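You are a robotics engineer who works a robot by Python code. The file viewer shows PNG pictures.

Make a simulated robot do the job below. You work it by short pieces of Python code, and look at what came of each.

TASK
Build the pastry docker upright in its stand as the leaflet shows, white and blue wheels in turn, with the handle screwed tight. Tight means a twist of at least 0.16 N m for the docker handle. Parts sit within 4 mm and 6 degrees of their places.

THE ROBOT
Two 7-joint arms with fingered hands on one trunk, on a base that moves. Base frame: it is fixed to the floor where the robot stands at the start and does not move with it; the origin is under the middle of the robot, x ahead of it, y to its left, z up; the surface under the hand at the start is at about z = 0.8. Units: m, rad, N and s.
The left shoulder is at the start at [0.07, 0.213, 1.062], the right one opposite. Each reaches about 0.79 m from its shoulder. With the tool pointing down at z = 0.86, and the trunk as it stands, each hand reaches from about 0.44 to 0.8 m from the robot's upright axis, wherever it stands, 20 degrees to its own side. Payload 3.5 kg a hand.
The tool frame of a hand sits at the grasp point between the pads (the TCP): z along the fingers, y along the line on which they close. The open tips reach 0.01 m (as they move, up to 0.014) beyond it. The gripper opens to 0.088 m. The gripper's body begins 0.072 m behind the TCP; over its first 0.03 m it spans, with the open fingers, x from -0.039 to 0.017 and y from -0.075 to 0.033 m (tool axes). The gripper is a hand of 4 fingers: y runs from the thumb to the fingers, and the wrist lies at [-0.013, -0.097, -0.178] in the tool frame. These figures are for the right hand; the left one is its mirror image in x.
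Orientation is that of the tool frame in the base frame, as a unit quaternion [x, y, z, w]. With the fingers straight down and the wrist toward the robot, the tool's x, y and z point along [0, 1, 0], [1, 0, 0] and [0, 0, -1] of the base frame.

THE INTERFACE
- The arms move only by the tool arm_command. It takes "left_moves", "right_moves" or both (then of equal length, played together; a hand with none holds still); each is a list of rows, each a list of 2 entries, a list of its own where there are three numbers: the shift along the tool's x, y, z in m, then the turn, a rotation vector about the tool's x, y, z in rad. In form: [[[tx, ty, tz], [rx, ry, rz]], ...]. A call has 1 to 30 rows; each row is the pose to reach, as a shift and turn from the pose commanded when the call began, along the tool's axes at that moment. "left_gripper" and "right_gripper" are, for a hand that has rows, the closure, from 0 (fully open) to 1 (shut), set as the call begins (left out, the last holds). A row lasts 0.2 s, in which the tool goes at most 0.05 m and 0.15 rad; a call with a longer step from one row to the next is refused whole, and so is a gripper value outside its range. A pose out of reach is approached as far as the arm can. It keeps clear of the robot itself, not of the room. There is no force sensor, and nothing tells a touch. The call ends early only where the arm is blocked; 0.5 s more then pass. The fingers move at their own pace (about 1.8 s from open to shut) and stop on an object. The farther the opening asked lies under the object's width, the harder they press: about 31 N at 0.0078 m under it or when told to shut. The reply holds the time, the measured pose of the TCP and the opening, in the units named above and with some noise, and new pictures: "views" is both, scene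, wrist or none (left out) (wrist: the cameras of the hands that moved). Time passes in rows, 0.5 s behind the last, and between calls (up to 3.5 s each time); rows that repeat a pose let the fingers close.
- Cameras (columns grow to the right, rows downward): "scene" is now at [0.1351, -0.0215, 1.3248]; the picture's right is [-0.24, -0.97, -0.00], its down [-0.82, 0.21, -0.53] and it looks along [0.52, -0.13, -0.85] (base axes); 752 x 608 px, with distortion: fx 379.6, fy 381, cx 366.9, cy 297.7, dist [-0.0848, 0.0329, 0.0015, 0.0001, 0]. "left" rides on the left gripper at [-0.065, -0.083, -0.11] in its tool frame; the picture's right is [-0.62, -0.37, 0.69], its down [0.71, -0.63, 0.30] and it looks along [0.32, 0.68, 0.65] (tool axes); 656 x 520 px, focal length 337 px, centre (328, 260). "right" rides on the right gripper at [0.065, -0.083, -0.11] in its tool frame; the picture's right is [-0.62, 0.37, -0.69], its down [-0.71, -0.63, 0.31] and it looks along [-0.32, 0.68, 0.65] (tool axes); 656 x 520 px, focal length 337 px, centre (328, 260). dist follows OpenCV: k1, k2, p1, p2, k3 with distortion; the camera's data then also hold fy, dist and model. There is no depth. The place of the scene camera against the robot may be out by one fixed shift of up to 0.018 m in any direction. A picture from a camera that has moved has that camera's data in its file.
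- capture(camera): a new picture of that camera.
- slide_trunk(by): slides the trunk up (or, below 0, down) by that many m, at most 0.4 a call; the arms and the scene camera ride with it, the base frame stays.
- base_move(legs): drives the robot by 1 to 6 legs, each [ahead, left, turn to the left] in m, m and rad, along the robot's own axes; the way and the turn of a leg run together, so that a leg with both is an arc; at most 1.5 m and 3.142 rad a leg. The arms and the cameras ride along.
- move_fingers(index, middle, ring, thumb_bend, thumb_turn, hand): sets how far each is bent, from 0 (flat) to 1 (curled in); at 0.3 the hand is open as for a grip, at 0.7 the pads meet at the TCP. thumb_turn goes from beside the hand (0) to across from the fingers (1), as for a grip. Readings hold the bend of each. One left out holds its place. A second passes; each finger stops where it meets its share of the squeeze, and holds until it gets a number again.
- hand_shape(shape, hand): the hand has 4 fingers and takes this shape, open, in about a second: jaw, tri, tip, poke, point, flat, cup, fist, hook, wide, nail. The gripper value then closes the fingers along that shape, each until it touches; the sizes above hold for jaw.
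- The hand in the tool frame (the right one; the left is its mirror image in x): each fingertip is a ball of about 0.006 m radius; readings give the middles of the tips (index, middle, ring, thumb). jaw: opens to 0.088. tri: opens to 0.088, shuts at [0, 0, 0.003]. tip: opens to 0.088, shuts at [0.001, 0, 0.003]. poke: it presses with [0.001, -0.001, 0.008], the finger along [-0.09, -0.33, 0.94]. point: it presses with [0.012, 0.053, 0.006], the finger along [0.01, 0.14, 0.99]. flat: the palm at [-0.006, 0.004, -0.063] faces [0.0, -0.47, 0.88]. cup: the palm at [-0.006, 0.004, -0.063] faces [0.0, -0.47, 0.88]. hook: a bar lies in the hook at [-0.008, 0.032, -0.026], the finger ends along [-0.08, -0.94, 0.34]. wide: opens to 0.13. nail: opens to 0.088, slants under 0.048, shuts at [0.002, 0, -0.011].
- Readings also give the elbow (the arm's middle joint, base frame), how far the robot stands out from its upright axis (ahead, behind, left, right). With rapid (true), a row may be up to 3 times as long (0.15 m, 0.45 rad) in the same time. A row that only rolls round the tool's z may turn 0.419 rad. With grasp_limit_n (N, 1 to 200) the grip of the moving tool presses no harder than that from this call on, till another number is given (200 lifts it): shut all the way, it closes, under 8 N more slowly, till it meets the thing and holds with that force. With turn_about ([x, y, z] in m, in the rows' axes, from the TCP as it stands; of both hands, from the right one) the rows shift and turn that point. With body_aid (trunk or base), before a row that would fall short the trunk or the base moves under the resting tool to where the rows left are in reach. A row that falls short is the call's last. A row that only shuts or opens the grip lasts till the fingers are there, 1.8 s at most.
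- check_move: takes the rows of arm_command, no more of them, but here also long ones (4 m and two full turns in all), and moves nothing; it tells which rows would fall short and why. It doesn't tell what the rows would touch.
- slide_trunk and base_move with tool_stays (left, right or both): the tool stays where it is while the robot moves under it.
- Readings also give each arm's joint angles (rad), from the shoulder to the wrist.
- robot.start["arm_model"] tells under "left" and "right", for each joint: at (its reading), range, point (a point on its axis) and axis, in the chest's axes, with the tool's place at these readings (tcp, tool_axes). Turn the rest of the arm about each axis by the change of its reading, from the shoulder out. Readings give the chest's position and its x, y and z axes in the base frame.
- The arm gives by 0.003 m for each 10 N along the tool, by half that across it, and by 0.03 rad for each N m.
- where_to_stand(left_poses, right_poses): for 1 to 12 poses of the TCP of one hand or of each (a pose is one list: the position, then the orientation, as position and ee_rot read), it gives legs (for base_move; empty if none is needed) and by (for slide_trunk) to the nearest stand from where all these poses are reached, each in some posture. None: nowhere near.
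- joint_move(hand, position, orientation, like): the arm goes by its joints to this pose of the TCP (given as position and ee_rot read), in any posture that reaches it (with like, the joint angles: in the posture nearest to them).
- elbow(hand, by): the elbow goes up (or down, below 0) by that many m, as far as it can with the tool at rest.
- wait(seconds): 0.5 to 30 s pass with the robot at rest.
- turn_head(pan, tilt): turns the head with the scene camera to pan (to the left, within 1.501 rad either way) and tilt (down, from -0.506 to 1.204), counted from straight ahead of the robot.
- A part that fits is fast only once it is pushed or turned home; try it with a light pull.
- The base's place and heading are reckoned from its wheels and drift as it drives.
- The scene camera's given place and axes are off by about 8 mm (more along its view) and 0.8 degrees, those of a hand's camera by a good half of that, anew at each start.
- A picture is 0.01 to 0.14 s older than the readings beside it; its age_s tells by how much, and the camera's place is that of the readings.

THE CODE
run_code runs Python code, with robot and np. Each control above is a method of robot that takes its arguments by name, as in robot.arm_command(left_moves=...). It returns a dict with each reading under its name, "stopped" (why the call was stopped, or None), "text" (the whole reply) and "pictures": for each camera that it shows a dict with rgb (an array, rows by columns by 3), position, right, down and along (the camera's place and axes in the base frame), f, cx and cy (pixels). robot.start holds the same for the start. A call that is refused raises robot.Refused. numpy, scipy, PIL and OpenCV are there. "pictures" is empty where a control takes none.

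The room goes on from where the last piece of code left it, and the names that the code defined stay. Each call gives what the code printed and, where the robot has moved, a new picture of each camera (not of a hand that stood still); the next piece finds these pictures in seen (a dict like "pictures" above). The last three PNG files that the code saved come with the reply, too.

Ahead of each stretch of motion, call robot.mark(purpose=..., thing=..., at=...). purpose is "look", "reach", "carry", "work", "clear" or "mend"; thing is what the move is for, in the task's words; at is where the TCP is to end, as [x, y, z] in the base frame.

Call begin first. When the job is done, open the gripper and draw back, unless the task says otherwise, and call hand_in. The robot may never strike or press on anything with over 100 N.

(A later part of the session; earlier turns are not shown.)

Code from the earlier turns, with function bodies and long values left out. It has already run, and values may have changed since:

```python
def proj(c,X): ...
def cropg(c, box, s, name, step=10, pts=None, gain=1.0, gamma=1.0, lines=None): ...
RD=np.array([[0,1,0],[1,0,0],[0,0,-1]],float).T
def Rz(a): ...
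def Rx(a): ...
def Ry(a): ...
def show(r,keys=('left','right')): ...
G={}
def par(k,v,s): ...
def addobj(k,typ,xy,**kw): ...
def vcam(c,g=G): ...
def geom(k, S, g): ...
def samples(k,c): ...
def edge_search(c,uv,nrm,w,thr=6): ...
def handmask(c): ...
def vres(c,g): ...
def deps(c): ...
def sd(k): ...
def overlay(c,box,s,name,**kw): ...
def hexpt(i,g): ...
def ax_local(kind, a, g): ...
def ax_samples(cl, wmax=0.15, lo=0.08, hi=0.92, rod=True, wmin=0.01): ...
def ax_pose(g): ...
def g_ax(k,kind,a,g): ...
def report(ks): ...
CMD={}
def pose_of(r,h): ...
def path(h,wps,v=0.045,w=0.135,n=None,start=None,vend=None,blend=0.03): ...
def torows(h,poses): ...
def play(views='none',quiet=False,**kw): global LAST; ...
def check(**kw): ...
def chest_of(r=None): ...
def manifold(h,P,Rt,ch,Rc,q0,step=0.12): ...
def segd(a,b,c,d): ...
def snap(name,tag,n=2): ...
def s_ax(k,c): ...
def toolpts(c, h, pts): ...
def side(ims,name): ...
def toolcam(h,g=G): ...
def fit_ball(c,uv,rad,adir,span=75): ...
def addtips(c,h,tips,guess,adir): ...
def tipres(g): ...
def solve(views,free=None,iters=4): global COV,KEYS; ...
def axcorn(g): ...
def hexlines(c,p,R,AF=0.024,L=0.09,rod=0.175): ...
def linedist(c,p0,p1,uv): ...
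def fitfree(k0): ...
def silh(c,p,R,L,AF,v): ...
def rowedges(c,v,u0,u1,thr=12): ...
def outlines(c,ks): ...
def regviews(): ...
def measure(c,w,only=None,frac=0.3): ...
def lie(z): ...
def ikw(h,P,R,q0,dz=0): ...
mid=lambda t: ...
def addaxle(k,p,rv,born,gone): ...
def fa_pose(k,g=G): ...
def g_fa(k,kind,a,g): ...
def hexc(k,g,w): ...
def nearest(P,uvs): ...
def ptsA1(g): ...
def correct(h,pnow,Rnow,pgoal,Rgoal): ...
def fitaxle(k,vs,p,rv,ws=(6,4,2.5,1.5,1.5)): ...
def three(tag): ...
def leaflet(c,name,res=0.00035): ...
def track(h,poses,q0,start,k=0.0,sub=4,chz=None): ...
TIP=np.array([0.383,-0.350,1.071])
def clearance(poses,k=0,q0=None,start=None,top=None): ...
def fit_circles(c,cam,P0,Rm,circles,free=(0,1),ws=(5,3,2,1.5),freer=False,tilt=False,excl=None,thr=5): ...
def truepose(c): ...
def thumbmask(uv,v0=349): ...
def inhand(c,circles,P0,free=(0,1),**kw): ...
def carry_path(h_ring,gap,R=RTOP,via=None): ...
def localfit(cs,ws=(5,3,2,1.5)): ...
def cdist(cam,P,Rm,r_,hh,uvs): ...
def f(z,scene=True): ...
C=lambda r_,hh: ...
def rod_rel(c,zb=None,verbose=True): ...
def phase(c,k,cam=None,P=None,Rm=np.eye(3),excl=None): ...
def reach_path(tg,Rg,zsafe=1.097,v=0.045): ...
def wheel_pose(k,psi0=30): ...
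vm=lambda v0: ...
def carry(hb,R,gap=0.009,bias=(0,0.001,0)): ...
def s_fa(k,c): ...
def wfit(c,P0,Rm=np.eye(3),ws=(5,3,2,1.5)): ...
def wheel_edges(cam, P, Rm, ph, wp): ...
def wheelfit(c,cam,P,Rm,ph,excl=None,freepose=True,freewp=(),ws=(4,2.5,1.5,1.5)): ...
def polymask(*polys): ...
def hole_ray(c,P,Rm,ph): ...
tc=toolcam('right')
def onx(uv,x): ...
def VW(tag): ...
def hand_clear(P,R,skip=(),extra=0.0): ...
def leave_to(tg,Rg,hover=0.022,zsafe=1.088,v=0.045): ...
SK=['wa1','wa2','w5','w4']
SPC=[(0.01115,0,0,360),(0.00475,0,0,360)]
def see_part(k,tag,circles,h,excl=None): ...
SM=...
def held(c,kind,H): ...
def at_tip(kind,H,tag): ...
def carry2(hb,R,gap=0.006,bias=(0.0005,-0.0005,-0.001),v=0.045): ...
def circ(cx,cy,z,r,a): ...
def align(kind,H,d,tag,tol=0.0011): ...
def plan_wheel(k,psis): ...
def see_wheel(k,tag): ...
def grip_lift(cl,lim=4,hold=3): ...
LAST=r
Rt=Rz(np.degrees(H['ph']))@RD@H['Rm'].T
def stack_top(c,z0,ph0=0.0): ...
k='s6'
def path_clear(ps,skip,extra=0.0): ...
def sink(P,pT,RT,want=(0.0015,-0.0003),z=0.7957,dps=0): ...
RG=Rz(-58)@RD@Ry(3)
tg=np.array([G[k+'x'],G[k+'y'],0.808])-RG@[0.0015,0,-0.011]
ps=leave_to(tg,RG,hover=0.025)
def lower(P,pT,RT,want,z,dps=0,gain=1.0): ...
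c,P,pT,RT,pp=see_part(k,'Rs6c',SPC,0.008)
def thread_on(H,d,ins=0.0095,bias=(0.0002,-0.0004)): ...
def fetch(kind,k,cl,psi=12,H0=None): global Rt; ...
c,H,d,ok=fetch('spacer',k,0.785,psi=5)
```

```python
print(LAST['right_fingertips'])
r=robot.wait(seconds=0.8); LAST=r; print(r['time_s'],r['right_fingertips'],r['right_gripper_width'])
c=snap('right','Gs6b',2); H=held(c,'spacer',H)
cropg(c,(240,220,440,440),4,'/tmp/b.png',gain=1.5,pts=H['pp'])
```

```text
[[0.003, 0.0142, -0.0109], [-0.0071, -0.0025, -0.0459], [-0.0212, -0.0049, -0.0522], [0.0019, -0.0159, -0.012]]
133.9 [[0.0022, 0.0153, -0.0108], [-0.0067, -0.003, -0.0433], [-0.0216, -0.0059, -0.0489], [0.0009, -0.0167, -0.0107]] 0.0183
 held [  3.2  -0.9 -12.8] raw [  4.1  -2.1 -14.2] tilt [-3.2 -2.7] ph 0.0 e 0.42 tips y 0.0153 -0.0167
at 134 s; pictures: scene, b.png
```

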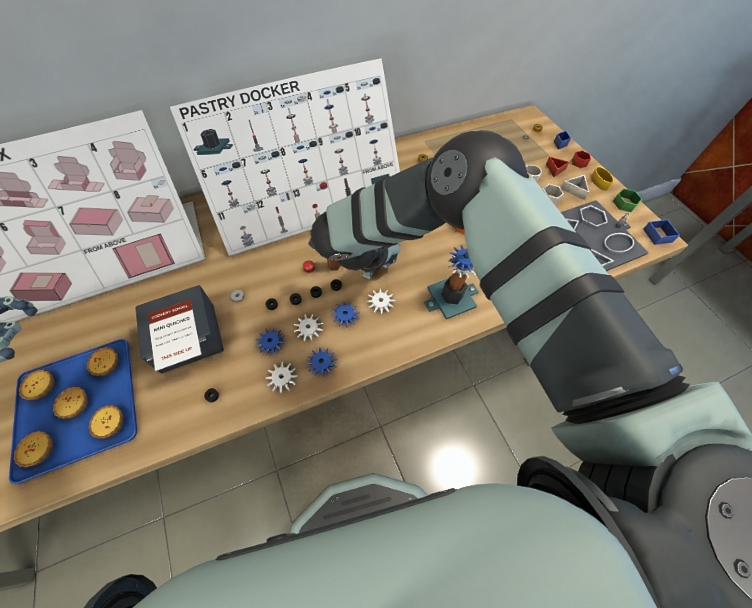

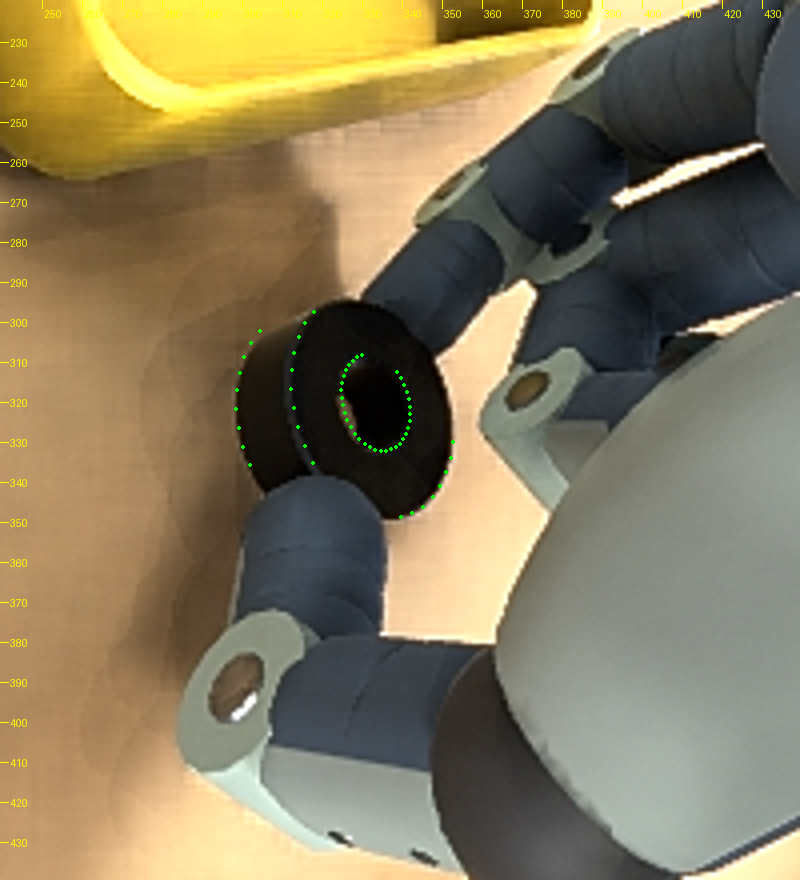

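```python
SPS=[(0.01115,0.0004,40,215),(0.01115,0.0076,-115,20)]
def held_sp(c,H,circles=SPS,th=0.008,zt_=-0.0123,mask=None):
    ft=np.array(LAST['right_fingertips']); ym=(ft[0,1]+ft[3,1])/2; o=tc['position']; Rm=H.get('R0',np.eye(3))
    P1,_,rad,e,pp=fit_circles(c,tc,[H['P'][0],H['P'][1],zt_],Rm,circles,free=(0,1),excl=mask or SM,ws=(5,3,2,1.5))
    P2=o+(P1-o)*(ym+0.0002-o[1])/(P1[1]-o[1]); P2=0.5*P2+0.5*P1
    print(' held',np.round(1000*P2,1),'raw',np.round(1000*P1,1),'e',round(e,2),'n',len(pp),'tips y',ft[0,1],ft[3,1])
    return dict(P=P2,Rm=Rm,R0=Rm,ph=0,hb=P2+Rm[:,2]*th,pp=pp,e=e)
_held_wheel=held
def held(c,kind,H): return _held_wheel(c,kind,H) if kind=='wheel' else held_sp(c,H)
for t_ in ('Rs5b','Rs5d','Ts5a','Ts5b0'): held_sp(VW(t_),dict(P=np.array([0.001,-0.001,-0.012])))
for t_ in ('Rs6c','Gs6','Gs6b'): H=held_sp(VW(t_),dict(P=np.array([0.002,-0.001,-0.012]),R0=Ry(-3)))
cropg(c,(270,260,400,390),6,'/tmp/b.png',gain=1.5,pts=H['pp'])
```

```text
held [  1.2  -0.6 -12.2] raw [  1.2  -0.7 -12.3] e 0.51 n 18 tips y 0.0153 -0.0167
 held [  0.5  -1.  -11.7] raw [  0.8  -1.4 -12.3] e 0.38 n 21 tips y 0.0153 -0.0167
 held [  0.4  -0.9 -11.9] raw [  0.7  -1.2 -12.3] e 0.32 n 22 tips y 0.0153 -0.0167
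 held [  0.4  -0.9 -11.8] raw [  0.7  -1.3 -12.3] e 0.49 n 21 tips y 0.0153 -0.0167
 held [  1.8  -0.9 -11.8] raw [  2.1  -1.4 -12.3] e 0.55 n 19 tips y 0.0153 -0.0167
 held [  2.9  -0.7 -12. ] raw [  3.   -1.  -12.3] e 0.45 n 19 tips y 0.0153 -0.0167
 held [  2.6  -1.  -11.6] raw [  3.   -1.6 -12.3] e 0.39 n 20 tips y 0.0153 -0.0167
at 134 s; pictures: b.png
```

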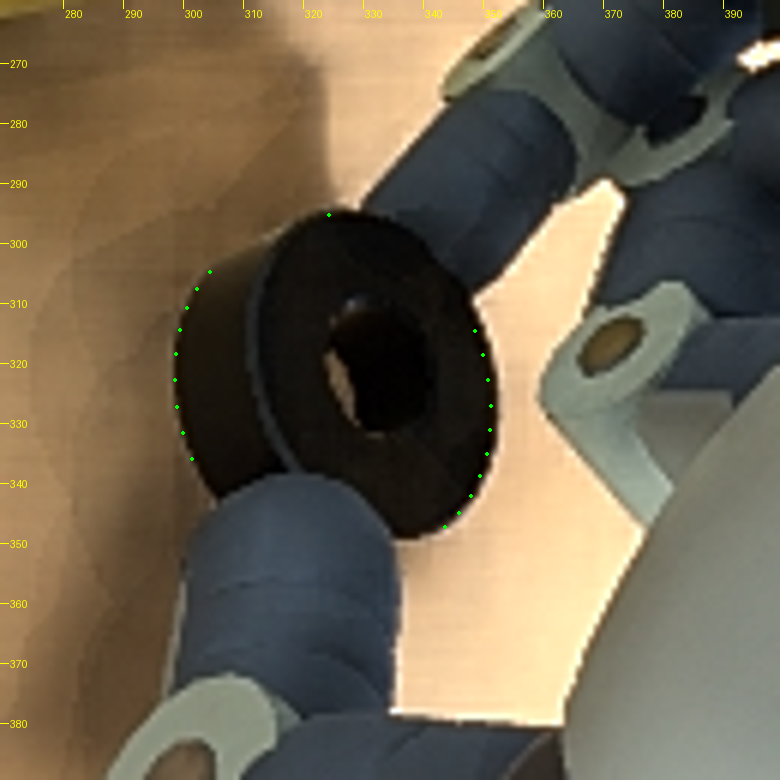

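```python
SPS[:]=[(0.0112,0.0,40,225),(0.0112,0.008,-115,20)]
def take(kind,k,cl,R0=np.eye(3)):
    robot.mark(purpose='carry',thing={'s':'spacer','w':'white wheel','b':'blue wheel'}[k[0]] if kind!='washer' else 'washer',at=[0.383,-0.350,1.06])
    r=grip_lift(cl,hold=3 if kind=='wheel' else 2)
    c=snap('right','G'+k,2)
    H=held(c,kind,dict(P=np.array([0.001,-0.0005,-0.012]),Rm=Rx(-2)@Ry(3),ph=np.radians(15)) if kind=='wheel' else dict(P=np.array([0.0012,-0.001,-0.0123]),R0=R0))
    cropg(c,(240,220,440,440),4,'/tmp/b.png',gain=1.5,pts=H['pp'])
    tl=np.degrees(np.arccos(H['Rm'][2,2]))
    ok=not(H['e']>(0.4 if kind=='wheel' else 0.7) or tl>8 or H['P'][2]>-0.0103 or abs(H['P'][0]-0.0014)>0.0022 or len(H['pp'])<15)
    if not ok: print('CHECK GRIP')
    return c,H,ok
def deliver(kind,k,H,psi=12):
    global Rt
    if k not in SK: SK.append(k)
    Rt=Rz(np.degrees(H['ph']) if kind=='wheel' else psi)@RD@(H['Rm']@(Rx(0.8)@Ry(1.2) if kind=='wheel' else np.eye(3))).T
    ps=carry2(H['hb'],Rt,gap=0.0065,bias=(0.0005,0.0005,-0.001)); print(len(ps),clearance(ps,k=0.3)[0],path_clear(ps,SK))
    r=play(right=ps)
    c,H,d=at_tip(kind,H,'T'+k)
    H,d,ok=align(kind,H,d,'T'+k+'_',tol=0.001)
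    ax=np.degrees((CMD['right'][1]@H['Rm'][:,2])[:2])
    if not ok or np.linalg.norm(ax)>2.5 or H['e']>(0.4 if kind=='wheel' else 0.7): print('CHECK ALIGN'); return c,H,d,False
    r=thread_on(H,d)
    c,H,d=at_tip(kind,H,'T'+k+'on')
    return c,H,d,True
H=held(c,'spacer',H)
c,H,d,ok=deliver('spacer',k,H,psi=5)
```

```text
held [  2.6  -0.8 -11.9] raw [  2.9  -1.2 -12.3] e 0.08 n 21 tips y 0.0153 -0.0167
16 min arm-axle 0.153, end q [ 2.77  1.04  0.58  2.09  0.88 -0.13 -0.8 ] elbow [ 0.04 -0.49  1.32] margin 0.15 err 0.0002 ('tray', np.float64(19.7))
right t 137.5 at [ 0.3836 -0.351   1.0732] err mm [-0.9  0.4  0.7] rot mrad [-1.  1. -2.] w 0.0183 q [2.765, 1.068, 0.621, 2.103, 0.922, -0.12, -0.803] elb [0.0418, -0.4931, 1.3094] chest z 1.1708
 held [  3.1  -1.1 -12. ] raw [  3.2  -1.3 -12.3] e 0.12 n 22 tips y 0.0153 -0.0175
 hole bottom - TIP [-1.1  3.   7.1] axis deg [-0.1 -0.1] pT-cmd [-1.3  2.1  1.5]
right t 138.1 at [ 0.383  -0.3532  1.0679] err mm [-2.4  0.8 -0.9] rot mrad [-0.  2. -1.] w 0.0183 q [2.758, 1.077, 0.611, 2.1, 0.916, -0.112, -0.817] elb [0.0405, -0.4888, 1.3037] chest z 1.1708
 held [  3.1  -1.1 -12. ] raw [  3.2  -1.3 -12.3] e 0.14 n 22 tips y 0.0153 -0.0175
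 hole bottom - TIP [-0.6 -0.7  2.2] axis deg [-0.1 -0. ] pT-cmd [-1.7  1.   0.1]
right t 139.2 at [ 0.3855 -0.3533  1.0581] err mm [-0.5  0.7  0.9] rot mrad [ 0. -1. -1.] w 0.0183 q [2.737, 1.084, 0.602, 2.105, 0.897, -0.086, -0.824] elb [0.0452, -0.4918, 1.3014] chest z 1.1708
 held [  3.1  -1.1 -12. ] raw [  3.3  -1.4 -12.3] e 0.11 n 22 tips y 0.0153 -0.0175
 hole bottom - TIP [ 0.5 -0.8 -7.1] axis deg [-0.1 -0.1] pT-cmd [-1.2  0.8  2.6]
at 139 s; pictures: scene, right, a.png
```

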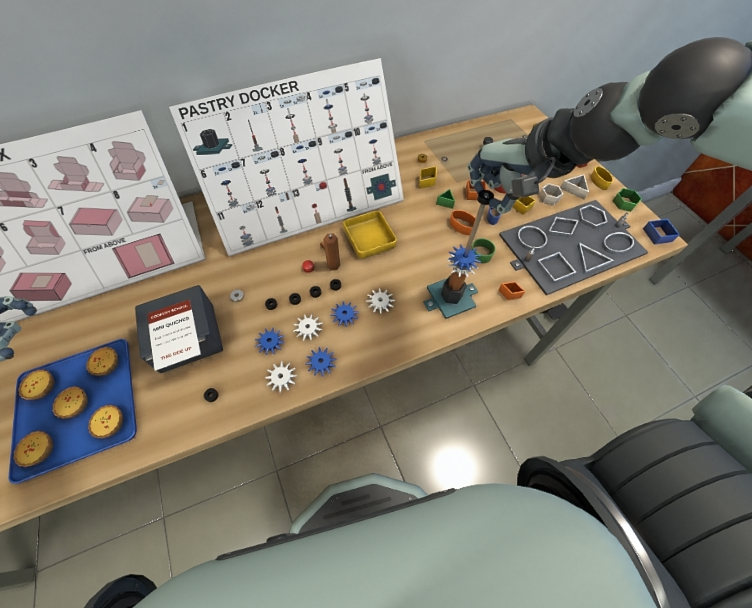

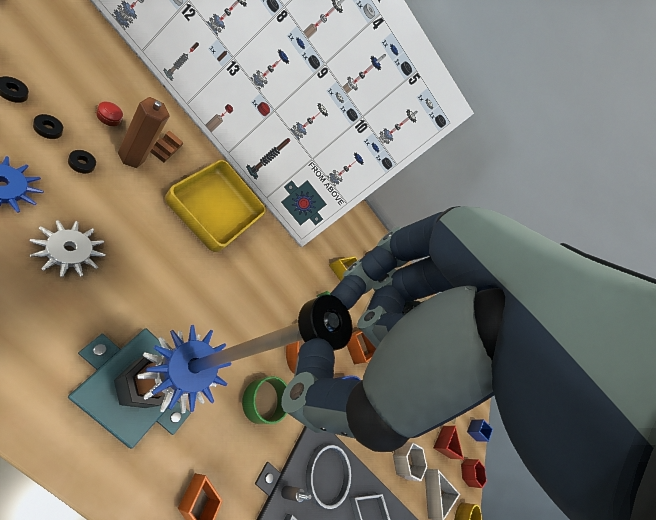

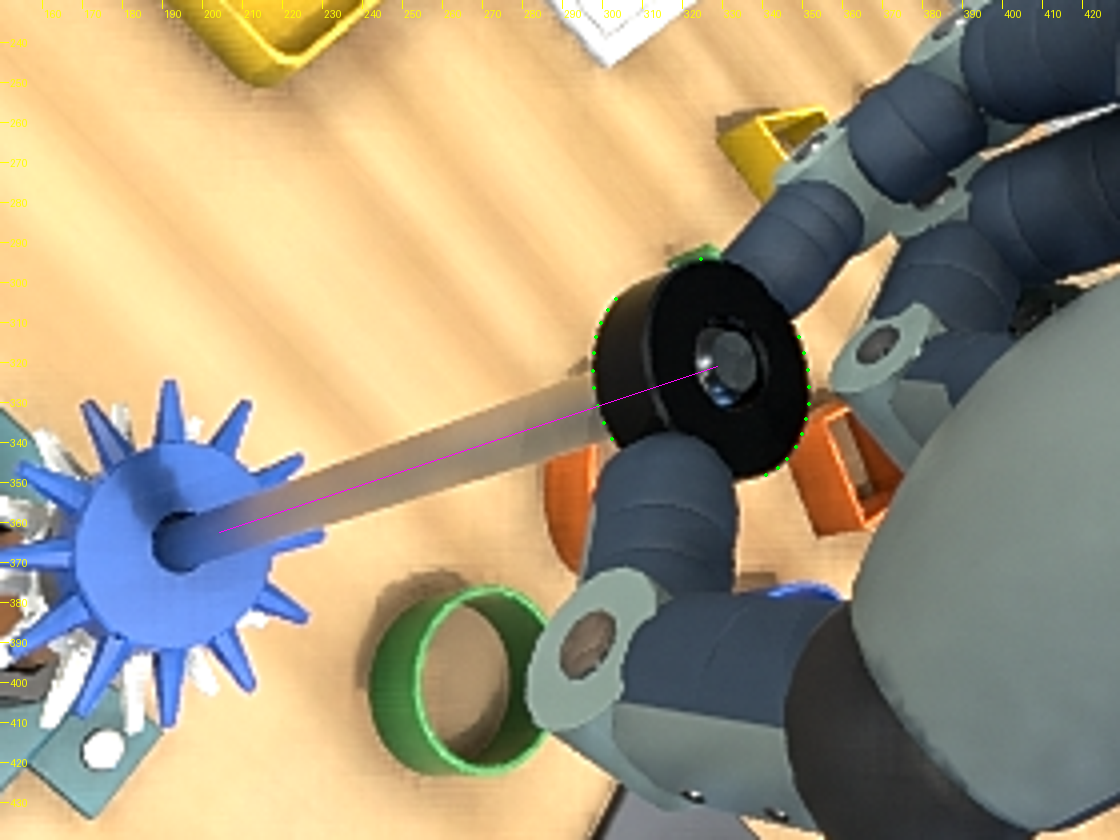

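```python
def release(thing,cl=0.45):
    p=CMD['right'][0]; robot.mark(purpose='clear',thing=thing,at=[float(p[0]),float(p[1]),1.096])
    r=play(right=[CMD['right']],right_gripper=cl)
    c=snap('right','rel',1); cropg(c,(100,230,400,440),3,'/tmp/c.png',gain=1.2); return c
def go_wheel(k,tg,ps):
    robot.mark(purpose='reach',thing='white wheel' if k[0]=='w' else 'blue wheel',at=list(map(float,tg)))
    r=play(right=ps)
    c,P,pT,RT,dps=see_wheel(k,'R'+k)
    t_=RT.T@(P-pT)
    if np.hypot(t_[0]-0.0004,t_[1])>0.0025:
        lower(P,pT,RT,(0.0004,0),0.808,dps=dps,gain=0.8); c,P,pT,RT,dps=see_wheel(k,'R'+k+'a')
        lower(P,pT,RT,(0.0004,0),0.7952,dps=dps)
    else: sink(P,pT,RT,want=(0.0004,0),z=0.7952,dps=dps)
    c,P,pT,RT,dps=see_wheel(k,'R'+k+'b'); t_=RT.T@(P-pT)
    return c,abs(t_[0]-0.0004)<0.002 and abs(t_[1])<0.0025 and pT[2]<0.7978 and abs(dps)<4
k='w3'; tg,RG,ps=plan_wheel(k,(24,-6)); print(path_clear(ps,SK+[k],0.008))
c=release('spacer')
c,ok=go_wheel(k,tg,ps); print(ok)
```

```text
w3 24.0 11 min arm-axle 0.082, end q [ 1.82  0.63  0.69  1.9   0.25  0.37 -1.08] elbow [ 0.22 -0.42  1.21] margin 0.22 err 0.0002 ('b4', np.float64(32.2))
w3 -6.0 11 min arm-axle 0.113, end q [ 1.86  0.39  0.67  1.94  0.61  0.63 -0.22] elbow [ 0.26 -0.36  1.23] margin 0.22 err 0.0002 ('b4', np.float64(42.7))
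('b4', np.float64(47.1))
right t 140.8 at [ 0.3855 -0.3531  1.0581] err mm [-0.5  0.9  0.9] rot mrad [-1.  1. -1.] w 0.0488 q [2.737, 1.084, 0.602, 2.105, 0.897, -0.087, -0.824] elb [0.0452, -0.4918, 1.3014] chest z 1.1708
right t 143.5 at [ 0.4282 -0.212   0.821 ] err mm [0.1 2.6 2. ] rot mrad [-3.  0.  3.] w 0.0488 q [1.887, 0.368, 0.651, 1.96, 0.613, 0.63, -0.194] elb [0.2599, -0.3549, 1.2353] chest z 1.1695
w3 at [ 0.4273 -0.2134  0.8113] map diff [-0.8  1.2] e 0.18 phase 9.2 yaw err 0.1 tool [-2.9 -1.1  9.4] pT-cmd [0.7 4.  1.7]
right t 144.2 at [ 0.4268 -0.2164  0.8076] err mm [-0.1  0.8 -0.4] rot mrad [-1.  1.  1.] w 0.0488 q [1.861, 0.375, 0.628, 1.943, 0.569, 0.646, -0.229] elb [0.2596, -0.3611, 1.229] chest z 1.1695
w3 at [ 0.4275 -0.2132  0.8113] map diff [0.2 0.2] e 0.22 phase 9.2 yaw err 0.1 tool [ 2.7 -0.9 -2.8] pT-cmd [1.2 1.1 0.5]
right t 145.1 at [ 0.4263 -0.2133  0.7949] err mm [ 0.1  1.5 -0.3] rot mrad [-1.  1. -4.] w 0.0486 q [1.81, 0.372, 0.639, 1.915, 0.557, 0.668, -0.246] elb [0.2622, -0.3575, 1.2142] chest z 1.1721
w3 at [ 0.4274 -0.2131  0.8113] map diff [-0.2  0.2] e 0.28 phase 9.9 yaw err 0.9 tool [  0.3   0.3 -14.2] pT-cmd [0.8 1.5 1.9]
True
at 145 s; pictures: scene, right, c.png, a.png
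```

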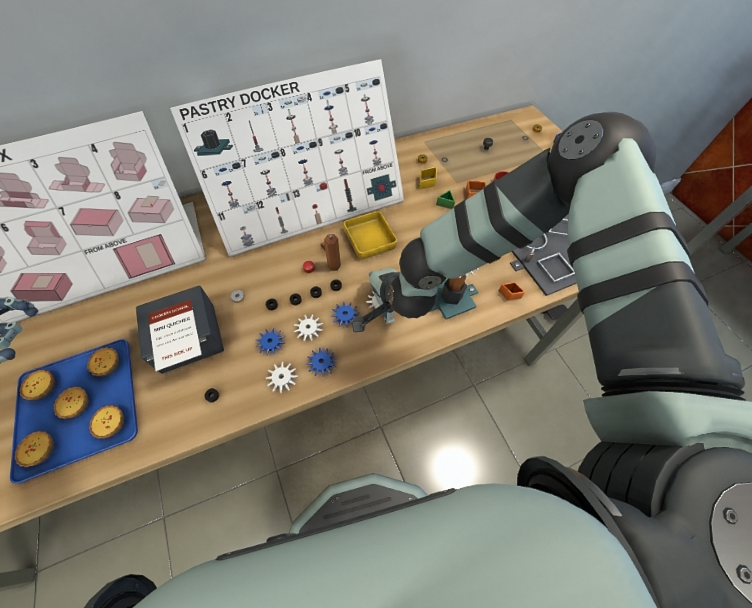

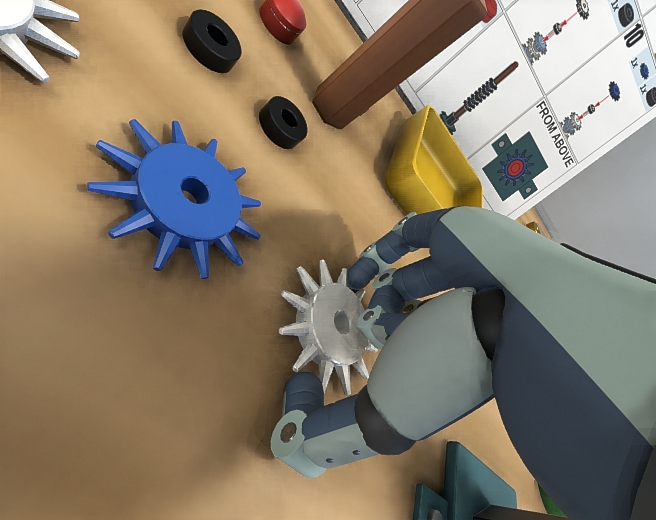

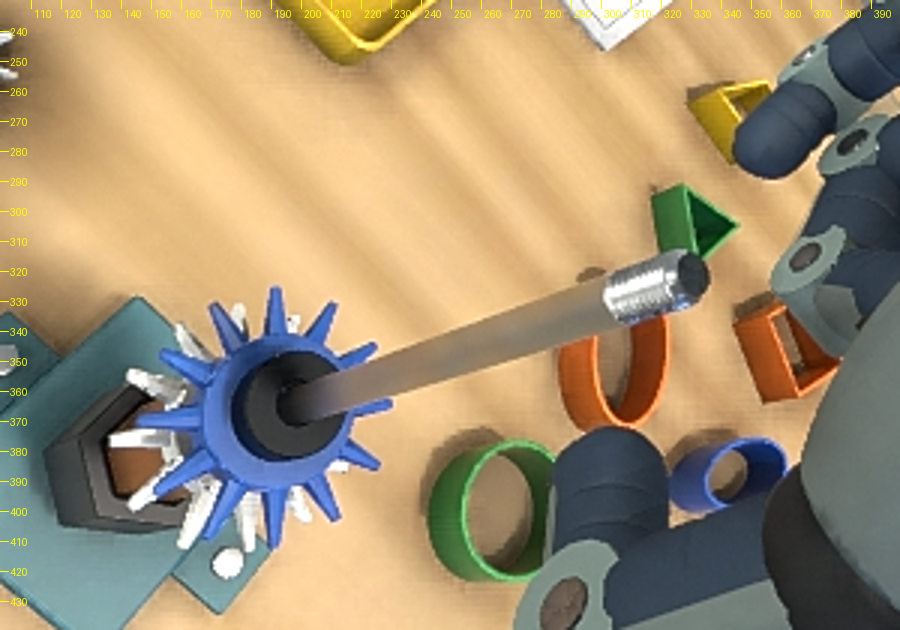

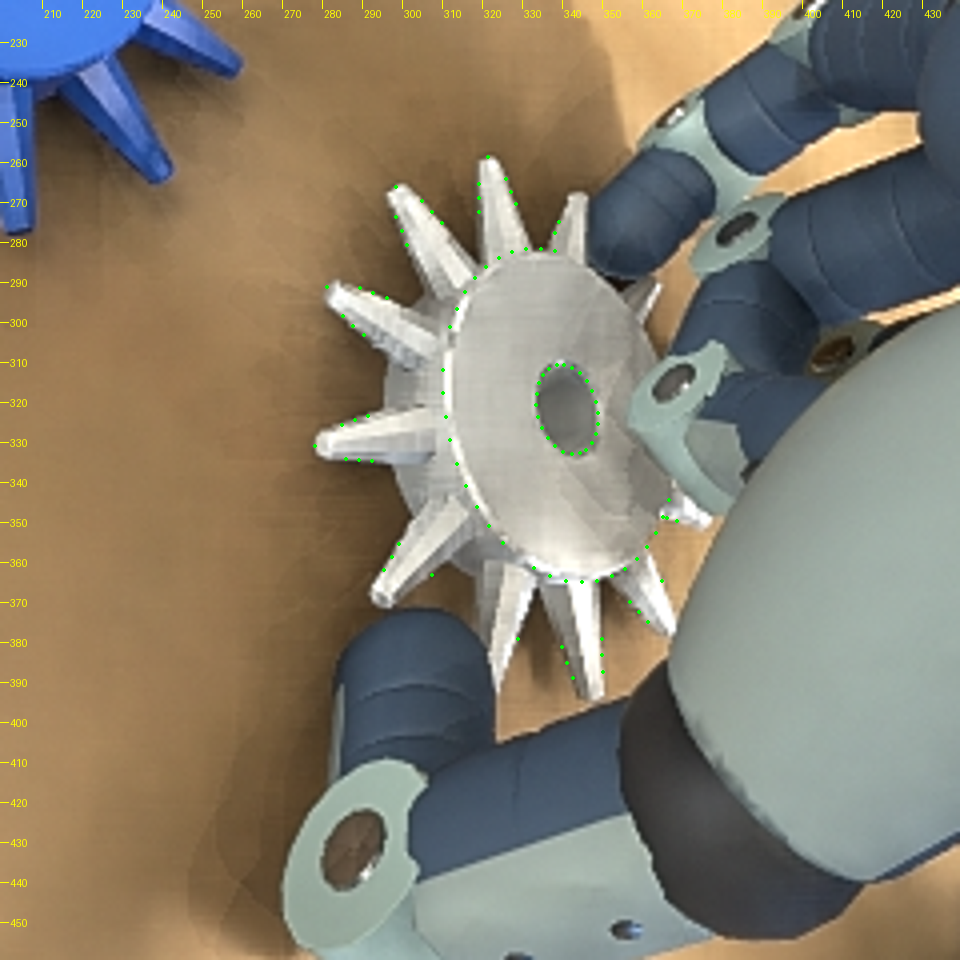

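```python
ST_T=np.array([0.0005,0.0006]); ST_A=np.array([-0.00105,0.00045])
def sink(P,pT,RT,want=(0.0015,-0.0003),z=0.7957,dps=0):
    R=Rz(dps)@CMD['right'][1]; d=P-(pT+RT@[want[0],want[1],-0.012]); err=(pT-CMD['right'][0])[:2]
    d[:2]+=0.7*(err-ST_T); p=CMD['right'][0]+[d[0],d[1],0]; p[2]=z
    return play(right=[(p+[0,0,0.013],R),(p+[0,0,0.004],R),(p,R)])
def at_tip(kind,H,tag):
    global ERR
    c=snap('right',tag,2); c['skip']=tuple(SK); H=held(c,kind,H); localfit([c]); pT,RT=truepose(c)
    d=pT+RT@H['hb']-TIP; ax=RT@H['Rm'][:,2]; ERR=(pT-CMD['right'][0])[:2]
    print(' hole bottom - TIP',np.round(1000*d,1),'axis deg',np.round(np.degrees(ax[:2]),1),'pT-cmd',np.round(1000*(pT-CMD['right'][0]),1))
    cropg(c,(150,230,430,440),4,'/tmp/a.png',gain=1.4,pts=H['pp'],lines=[proj(vcam(c),np.array([TIP,TIP-[0,0,0.08]]))])
    return c,H,d
def align(kind,H,d,tag,tol=0.0011):
    for i in range(3):
        if np.linalg.norm(d[:2])<tol: return H,d,True
        p,R=CMD['right']; dd=d[:2]-0.4*(ERR-ST_A); p=p-[dd[0],dd[1],max(0,d[2]-0.0035)]
        play(right=[(p,R)])
        c,H,d=at_tip(kind,H,tag+str(i))
    return H,d,np.linalg.norm(d[:2])<tol
def thread_on(H,d,ins=0.0105):
    p,R=CMD['right']; dd=d[:2]-0.6*(ERR-ST_A); p=p-[dd[0],dd[1],0]
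    zs=([d[2]-0.002] if d[2]>0.004 else [])+[d[2]+0.001,d[2]+0.004,d[2]+0.0075,d[2]+ins]
    return play(right=[(p-[0,0,z],R) for z in zs])
def deliver(kind,k,H,psi=12):
    global Rt
    if k not in SK: SK.append(k)
    Rt=Rz(np.degrees(H['ph']) if kind=='wheel' else psi)@RD@(H['Rm']@(Rx(0.8)@Ry(1.2) if kind=='wheel' else np.eye(3))).T
    ps=carry2(H['hb'],Rt,gap=0.006,bias=(-ST_A[0],-ST_A[1],-0.0015)); print(len(ps),clearance(ps,k=0.3)[0],path_clear(ps,SK))
    r=play(right=ps)
    c,H,d=at_tip(kind,H,'T'+k)
    H,d,ok=align(kind,H,d,'T'+k+'_',tol=0.0011)
    ax=np.degrees((CMD['right'][1]@H['Rm'][:,2])[:2])
    if not ok or np.linalg.norm(ax)>2.5 or H['e']>(0.4 if kind=='wheel' else 0.7): print('CHECK ALIGN'); return c,H,d,False
    r=thread_on(H,d)
    c,H,d=at_tip(kind,H,'T'+k+'on')
    return c,H,d,True
WMIN=0.065
c,H,ok=take('wheel',k,0.635)
if ok: c,H,d,ok=deliver('wheel',k,H)
```

```text
right t 146.7 at [ 0.4265 -0.2126  0.8079] err mm [ 0.3  2.2 -0.3] rot mrad [-1.  1. -1.] w 0.0369 q [1.843, 0.377, 0.649, 1.939, 0.586, 0.653, -0.225] elb [0.2605, -0.3575, 1.2242] chest z 1.1705
 held [  0.5  -0.8 -12. ] raw [  0.9  -1.2 -12.5] tilt [-3.   4.1] ph 14.8 e 0.19 tips y 0.0238 -0.025
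12 min arm-axle 0.117, end q [ 2.69  1.02  0.7   2.07  0.96 -0.13 -1.  ] elbow [ 0.06 -0.48  1.31] margin 0.24 err 0.0002 ('b4', np.float64(53.9))
right t 149.6 at [ 0.3829 -0.3519  1.0725] err mm [-1.7 -0.1 -0.6] rot mrad [ 2.  1. -5.] w 0.0363 q [2.747, 1.002, 0.632, 2.087, 0.929, -0.143, -0.979] elb [0.0534, -0.4786, 1.3221] chest z 1.1695
 held [  0.7  -1.  -12. ] raw [  1.1  -1.5 -12.6] tilt [-3.8  4.7] ph 14.0 e 0.23 tips y 0.0233 -0.025
 hole bottom - TIP [0.4 0.5 5.7] axis deg [ 1.5 -0.1] pT-cmd [-0.5  0.7  1.2]
right t 150.8 at [ 0.3836 -0.3518  1.0562] err mm [-0.9  0.3 -0.7] rot mrad [ 3.  5. -5.] w 0.0363 q [2.719, 1.018, 0.614, 2.107, 0.902, -0.099, -0.984] elb [0.0558, -0.4825, 1.3133] chest z 1.1695
 held [  0.7  -1.  -12. ] raw [  1.2  -1.6 -12.7] tilt [-3.7  4.8] ph 13.9 e 0.25 tips y 0.0233 -0.025
 hole bottom - TIP [ -0.    0.5 -10.7] axis deg [ 1.3 -0.1] pT-cmd [-0.8  1.   0.9]
at 151 s; pictures: scene, right, b.png, a.png
```

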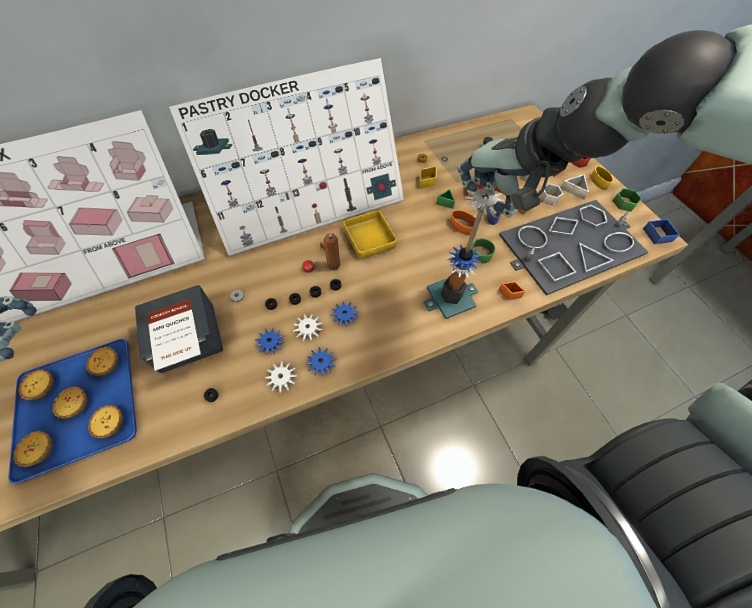

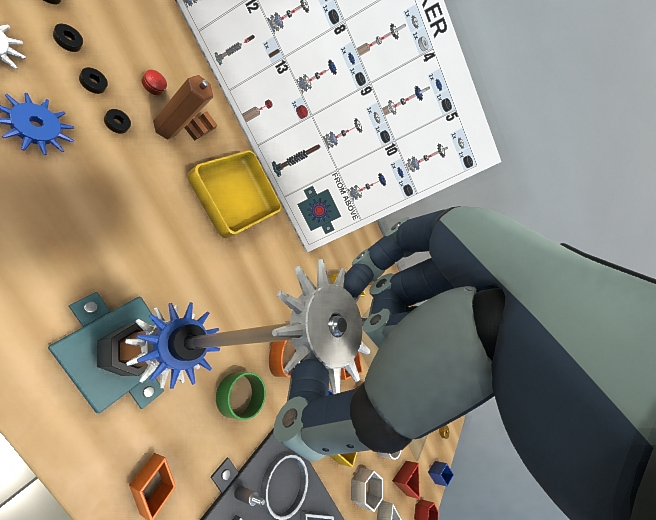

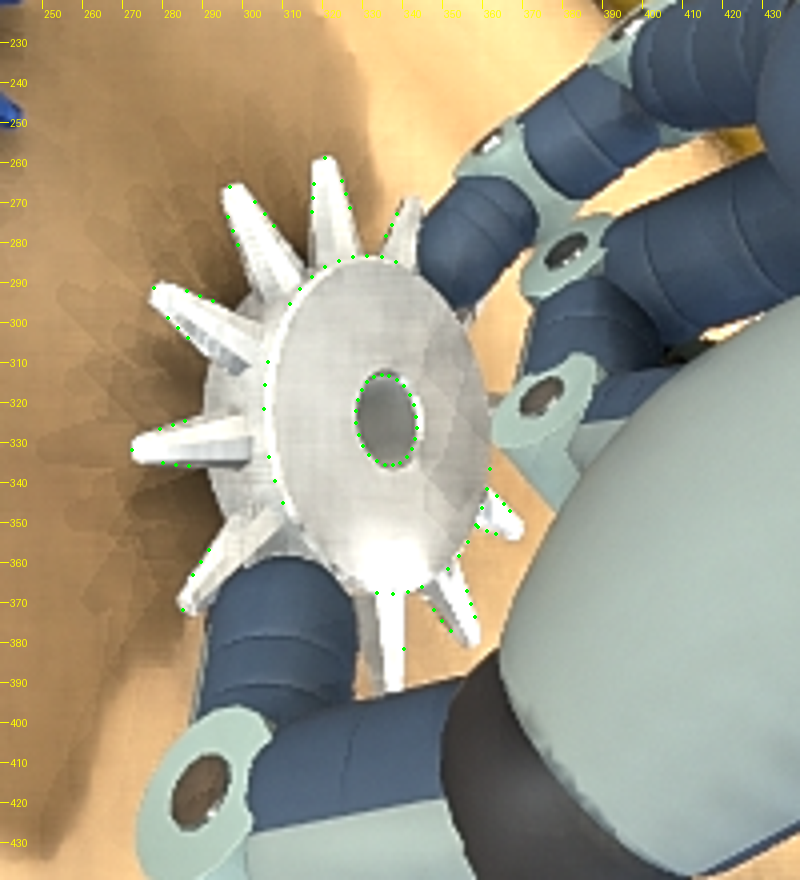

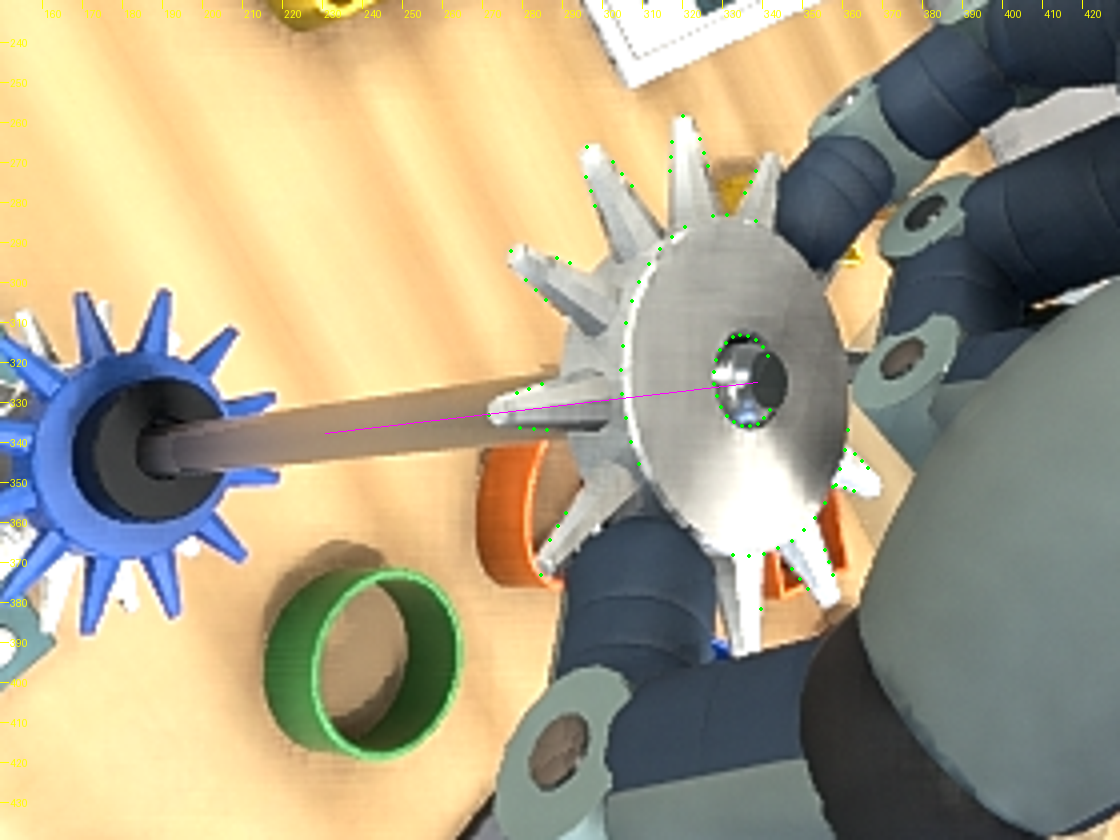

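```python
def plan_sp(k,psi,roll=0):
    R=Rz(psi)@RD@Ry(roll); tg=np.array([G[k+'x'],G[k+'y'],0.808])-R@[0.0014,-0.0004,-0.011]; tg[:2]-=ST_T
    ps=leave_to(tg,R,hover=0.024); print(k,psi,len(ps),clearance(ps,k=0.3)[0],path_clear(ps+[(tg,R)],SK+[k],-0.001)); return tg,R,ps
def go_sp(k,tg,ps,cl=0.655):
    robot.mark(purpose='reach',thing='spacer',at=list(map(float,tg)))
    r=play(right=ps,right_gripper=cl)
    c,P,pT,RT,pp=see_part(k,'R'+k,SPC,0.008); G[k+'x'],G[k+'y']=P[:2]
    sink(P,pT,RT,want=(0.0012,-0.0005),z=0.7955)
    c,P,pT,RT,pp=see_part(k,'R'+k+'b',SPC,0.008); t_=RT.T@(P-pT)
    cropg(c,(200,200,440,440),4,'/tmp/a.png',gain=1.5,pts=pp)
    return c,abs(t_[0]-0.0013)<0.0012 and abs(t_[1])<0.0025 and pT[2]<0.7978
k='s3'; tg,RG,ps=plan_sp(k,0)
c=release('white wheel',0.44)
c['skip']=tuple(SK); localfit([c]); o=stack_top(c,0.951)
c,ok=go_sp(k,tg,ps); print(ok)
```

```text
s3 0 12 min arm-axle 0.160, end q [ 1.78  0.05  0.78  1.56  0.66  0.41 -0.22] elbow [ 0.29 -0.27  1.21] margin 0.22 err 0.0001 ('b4', np.float64(10.1))
right t 151.8 at [ 0.3837 -0.3516  1.0566] err mm [-0.8  0.5 -0.3] rot mrad [ 0.  2. -5.] w 0.0496 q [2.719, 1.018, 0.614, 2.107, 0.902, -0.099, -0.984] elb [0.0558, -0.4825, 1.3133] chest z 1.1695
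stack top [ 0.3826 -0.3496  0.9554] axis [ 0.0044  0.0001 -1.    ] phase -3.6 e 0.22
right t 154.8 at [ 0.499  -0.1078  0.8229] err mm [ 1.1 -2.   1.9] rot mrad [-4. -1. -3.] w 0.0311 q [1.813, 0.042, 0.749, 1.576, 0.642, 0.401, -0.188] elb [0.2882, -0.2641, 1.2234] chest z 1.1699
s3 at [ 0.4977 -0.1036  0.8091] map diff [-0.3  0.2] e 0.44 tool [ 3.2 -2.6 14.6] pT-cmd [ 2.4 -1.   2.7] tips [0.0017, 0.0211, -0.0113] [0.0023, -0.0216, -0.0114]
right t 155.8 at [ 0.4984 -0.1053  0.7945] err mm [ 1.3 -0.3 -1. ] rot mrad [-3. -3. -1.] w 0.0312 q [1.745, 0.017, 0.717, 1.529, 0.606, 0.433, -0.199] elb [0.2905, -0.2593, 1.2031] chest z 1.1699
s3 at [ 0.4977 -0.1036  0.8091] map diff [ 0. -0.] e 0.5 tool [  1.1  -0.1 -12.6] pT-cmd [0.7 0.2 1. ] tips [0.0017, 0.0211, -0.0113] [0.0023, -0.0216, -0.0114]
True
at 156 s; pictures: scene, right, c.png, a.png
```

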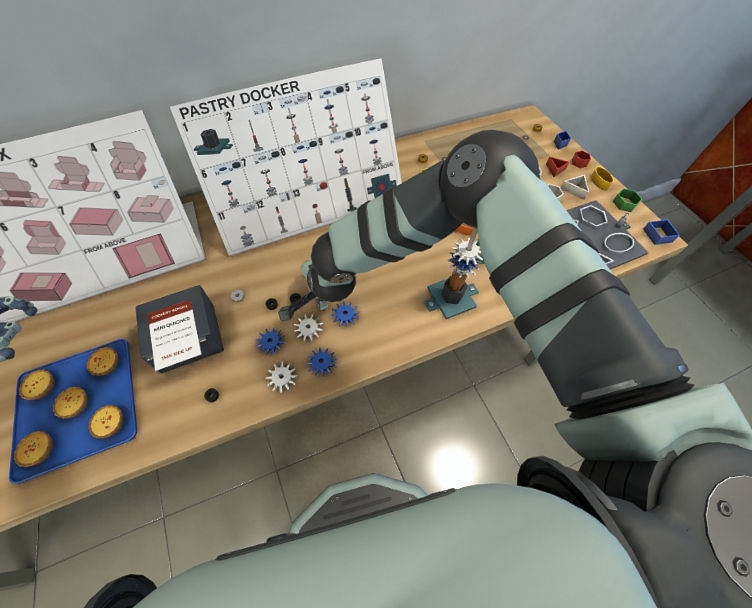

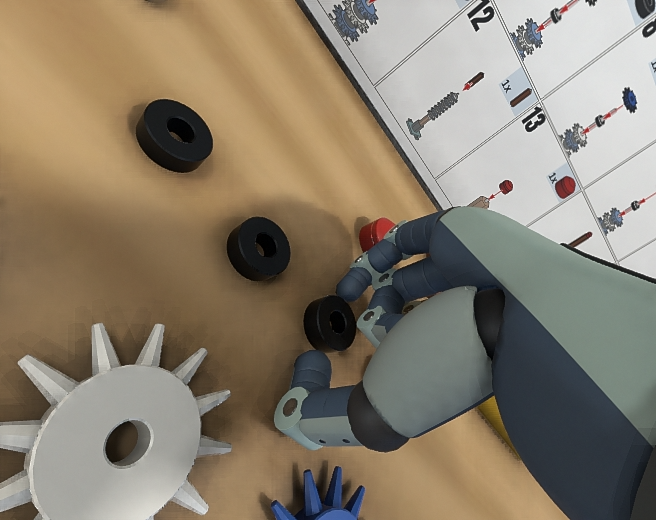

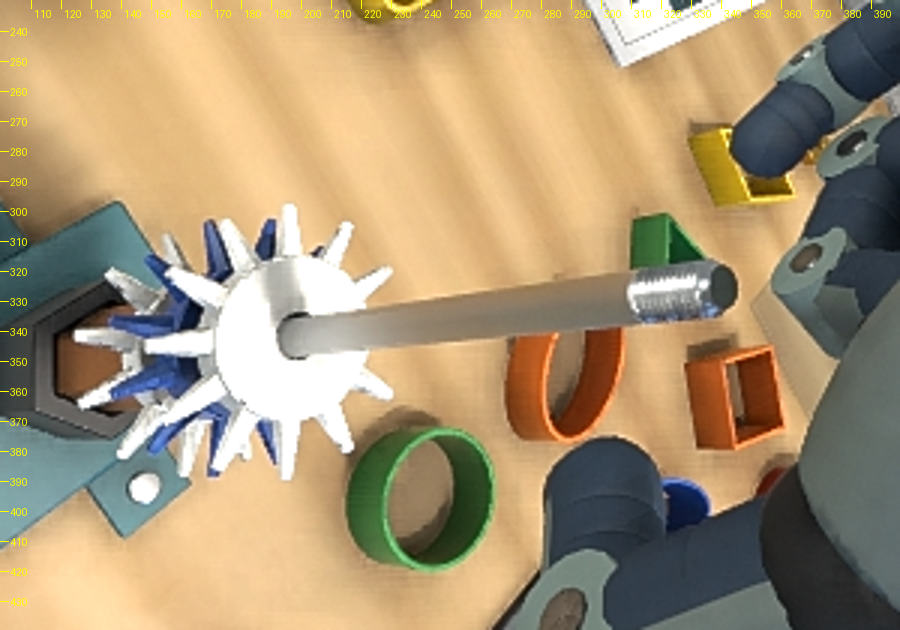

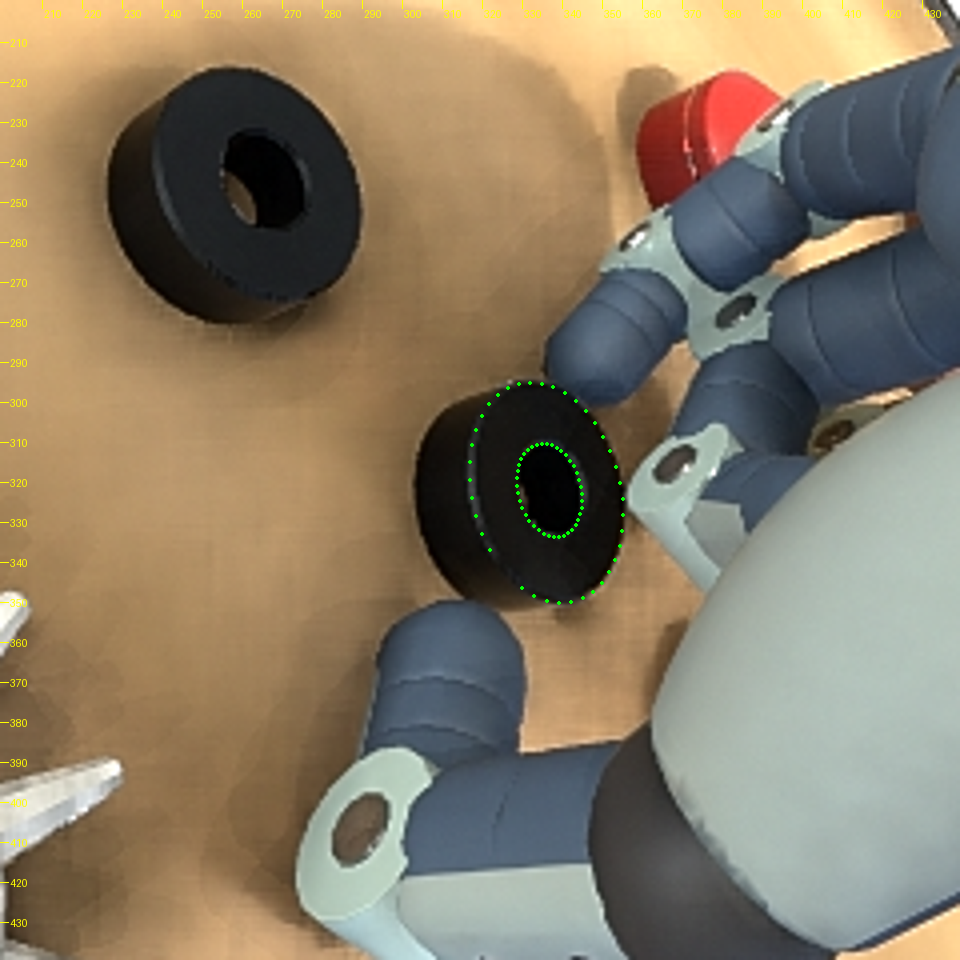

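```python
WMIN=0.075
c,H,ok=take('spacer',k,0.785)
if ok: c,H,d,ok=deliver('spacer',k,H,psi=12)
```

```text
right t 157.7 at [ 0.4963 -0.1043  0.8088] err mm [-0.8  0.7  0.3] rot mrad [-4. -1. -3.] w 0.0188 q [1.78, 0.026, 0.731, 1.56, 0.625, 0.424, -0.185] elb [0.292, -0.2545, 1.2119] chest z 1.1699
 held [  0.9  -0.3 -12.3] raw [  1.   -0.3 -12.3] e 0.16 n 17 tips y 0.0151 -0.016
14 min arm-axle 0.169, end q [ 2.69  1.09  0.71  2.07  0.94 -0.14 -0.96] elbow [ 0.05 -0.49  1.3 ] margin 0.24 err 0.0001 ('h', np.float64(14.8))
right t 161.0 at [ 0.3843 -0.3491  1.0713] err mm [-0.2  2.2  0.1] rot mrad [ 3.  3. -4.] w 0.019 q [2.749, 1.07, 0.63, 2.082, 0.908, -0.154, -0.942] elb [0.0453, -0.489, 1.3044] chest z 1.1703
 held [  0.4  -0.6 -12.3] raw [  0.4  -0.6 -12.3] e 0.19 n 16 tips y 0.0151 -0.0167
 hole bottom - TIP [0.6 0.6 7. ] axis deg [-0.3  0.1] pT-cmd [-0.3  1.6  2.4]
right t 162.3 at [ 0.3836 -0.351   1.0519] err mm [-0.8  0.2 -1.9] rot mrad [ 2.  6. -4.] w 0.019 q [2.716, 1.087, 0.607, 2.098, 0.876, -0.108, -0.958] elb [0.0481, -0.4931, 1.2973] chest z 1.1703
 held [  0.9  -0.7 -12.3] raw [  0.9  -0.8 -12.3] e 0.15 n 18 tips y 0.0151 -0.0169
 hole bottom - TIP [  0.3  -0.4 -11.8] axis deg [-0.3  0.1] pT-cmd [-0.2  0.   1.2]
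at 162 s; pictures: scene, right, b.png, a.png
```

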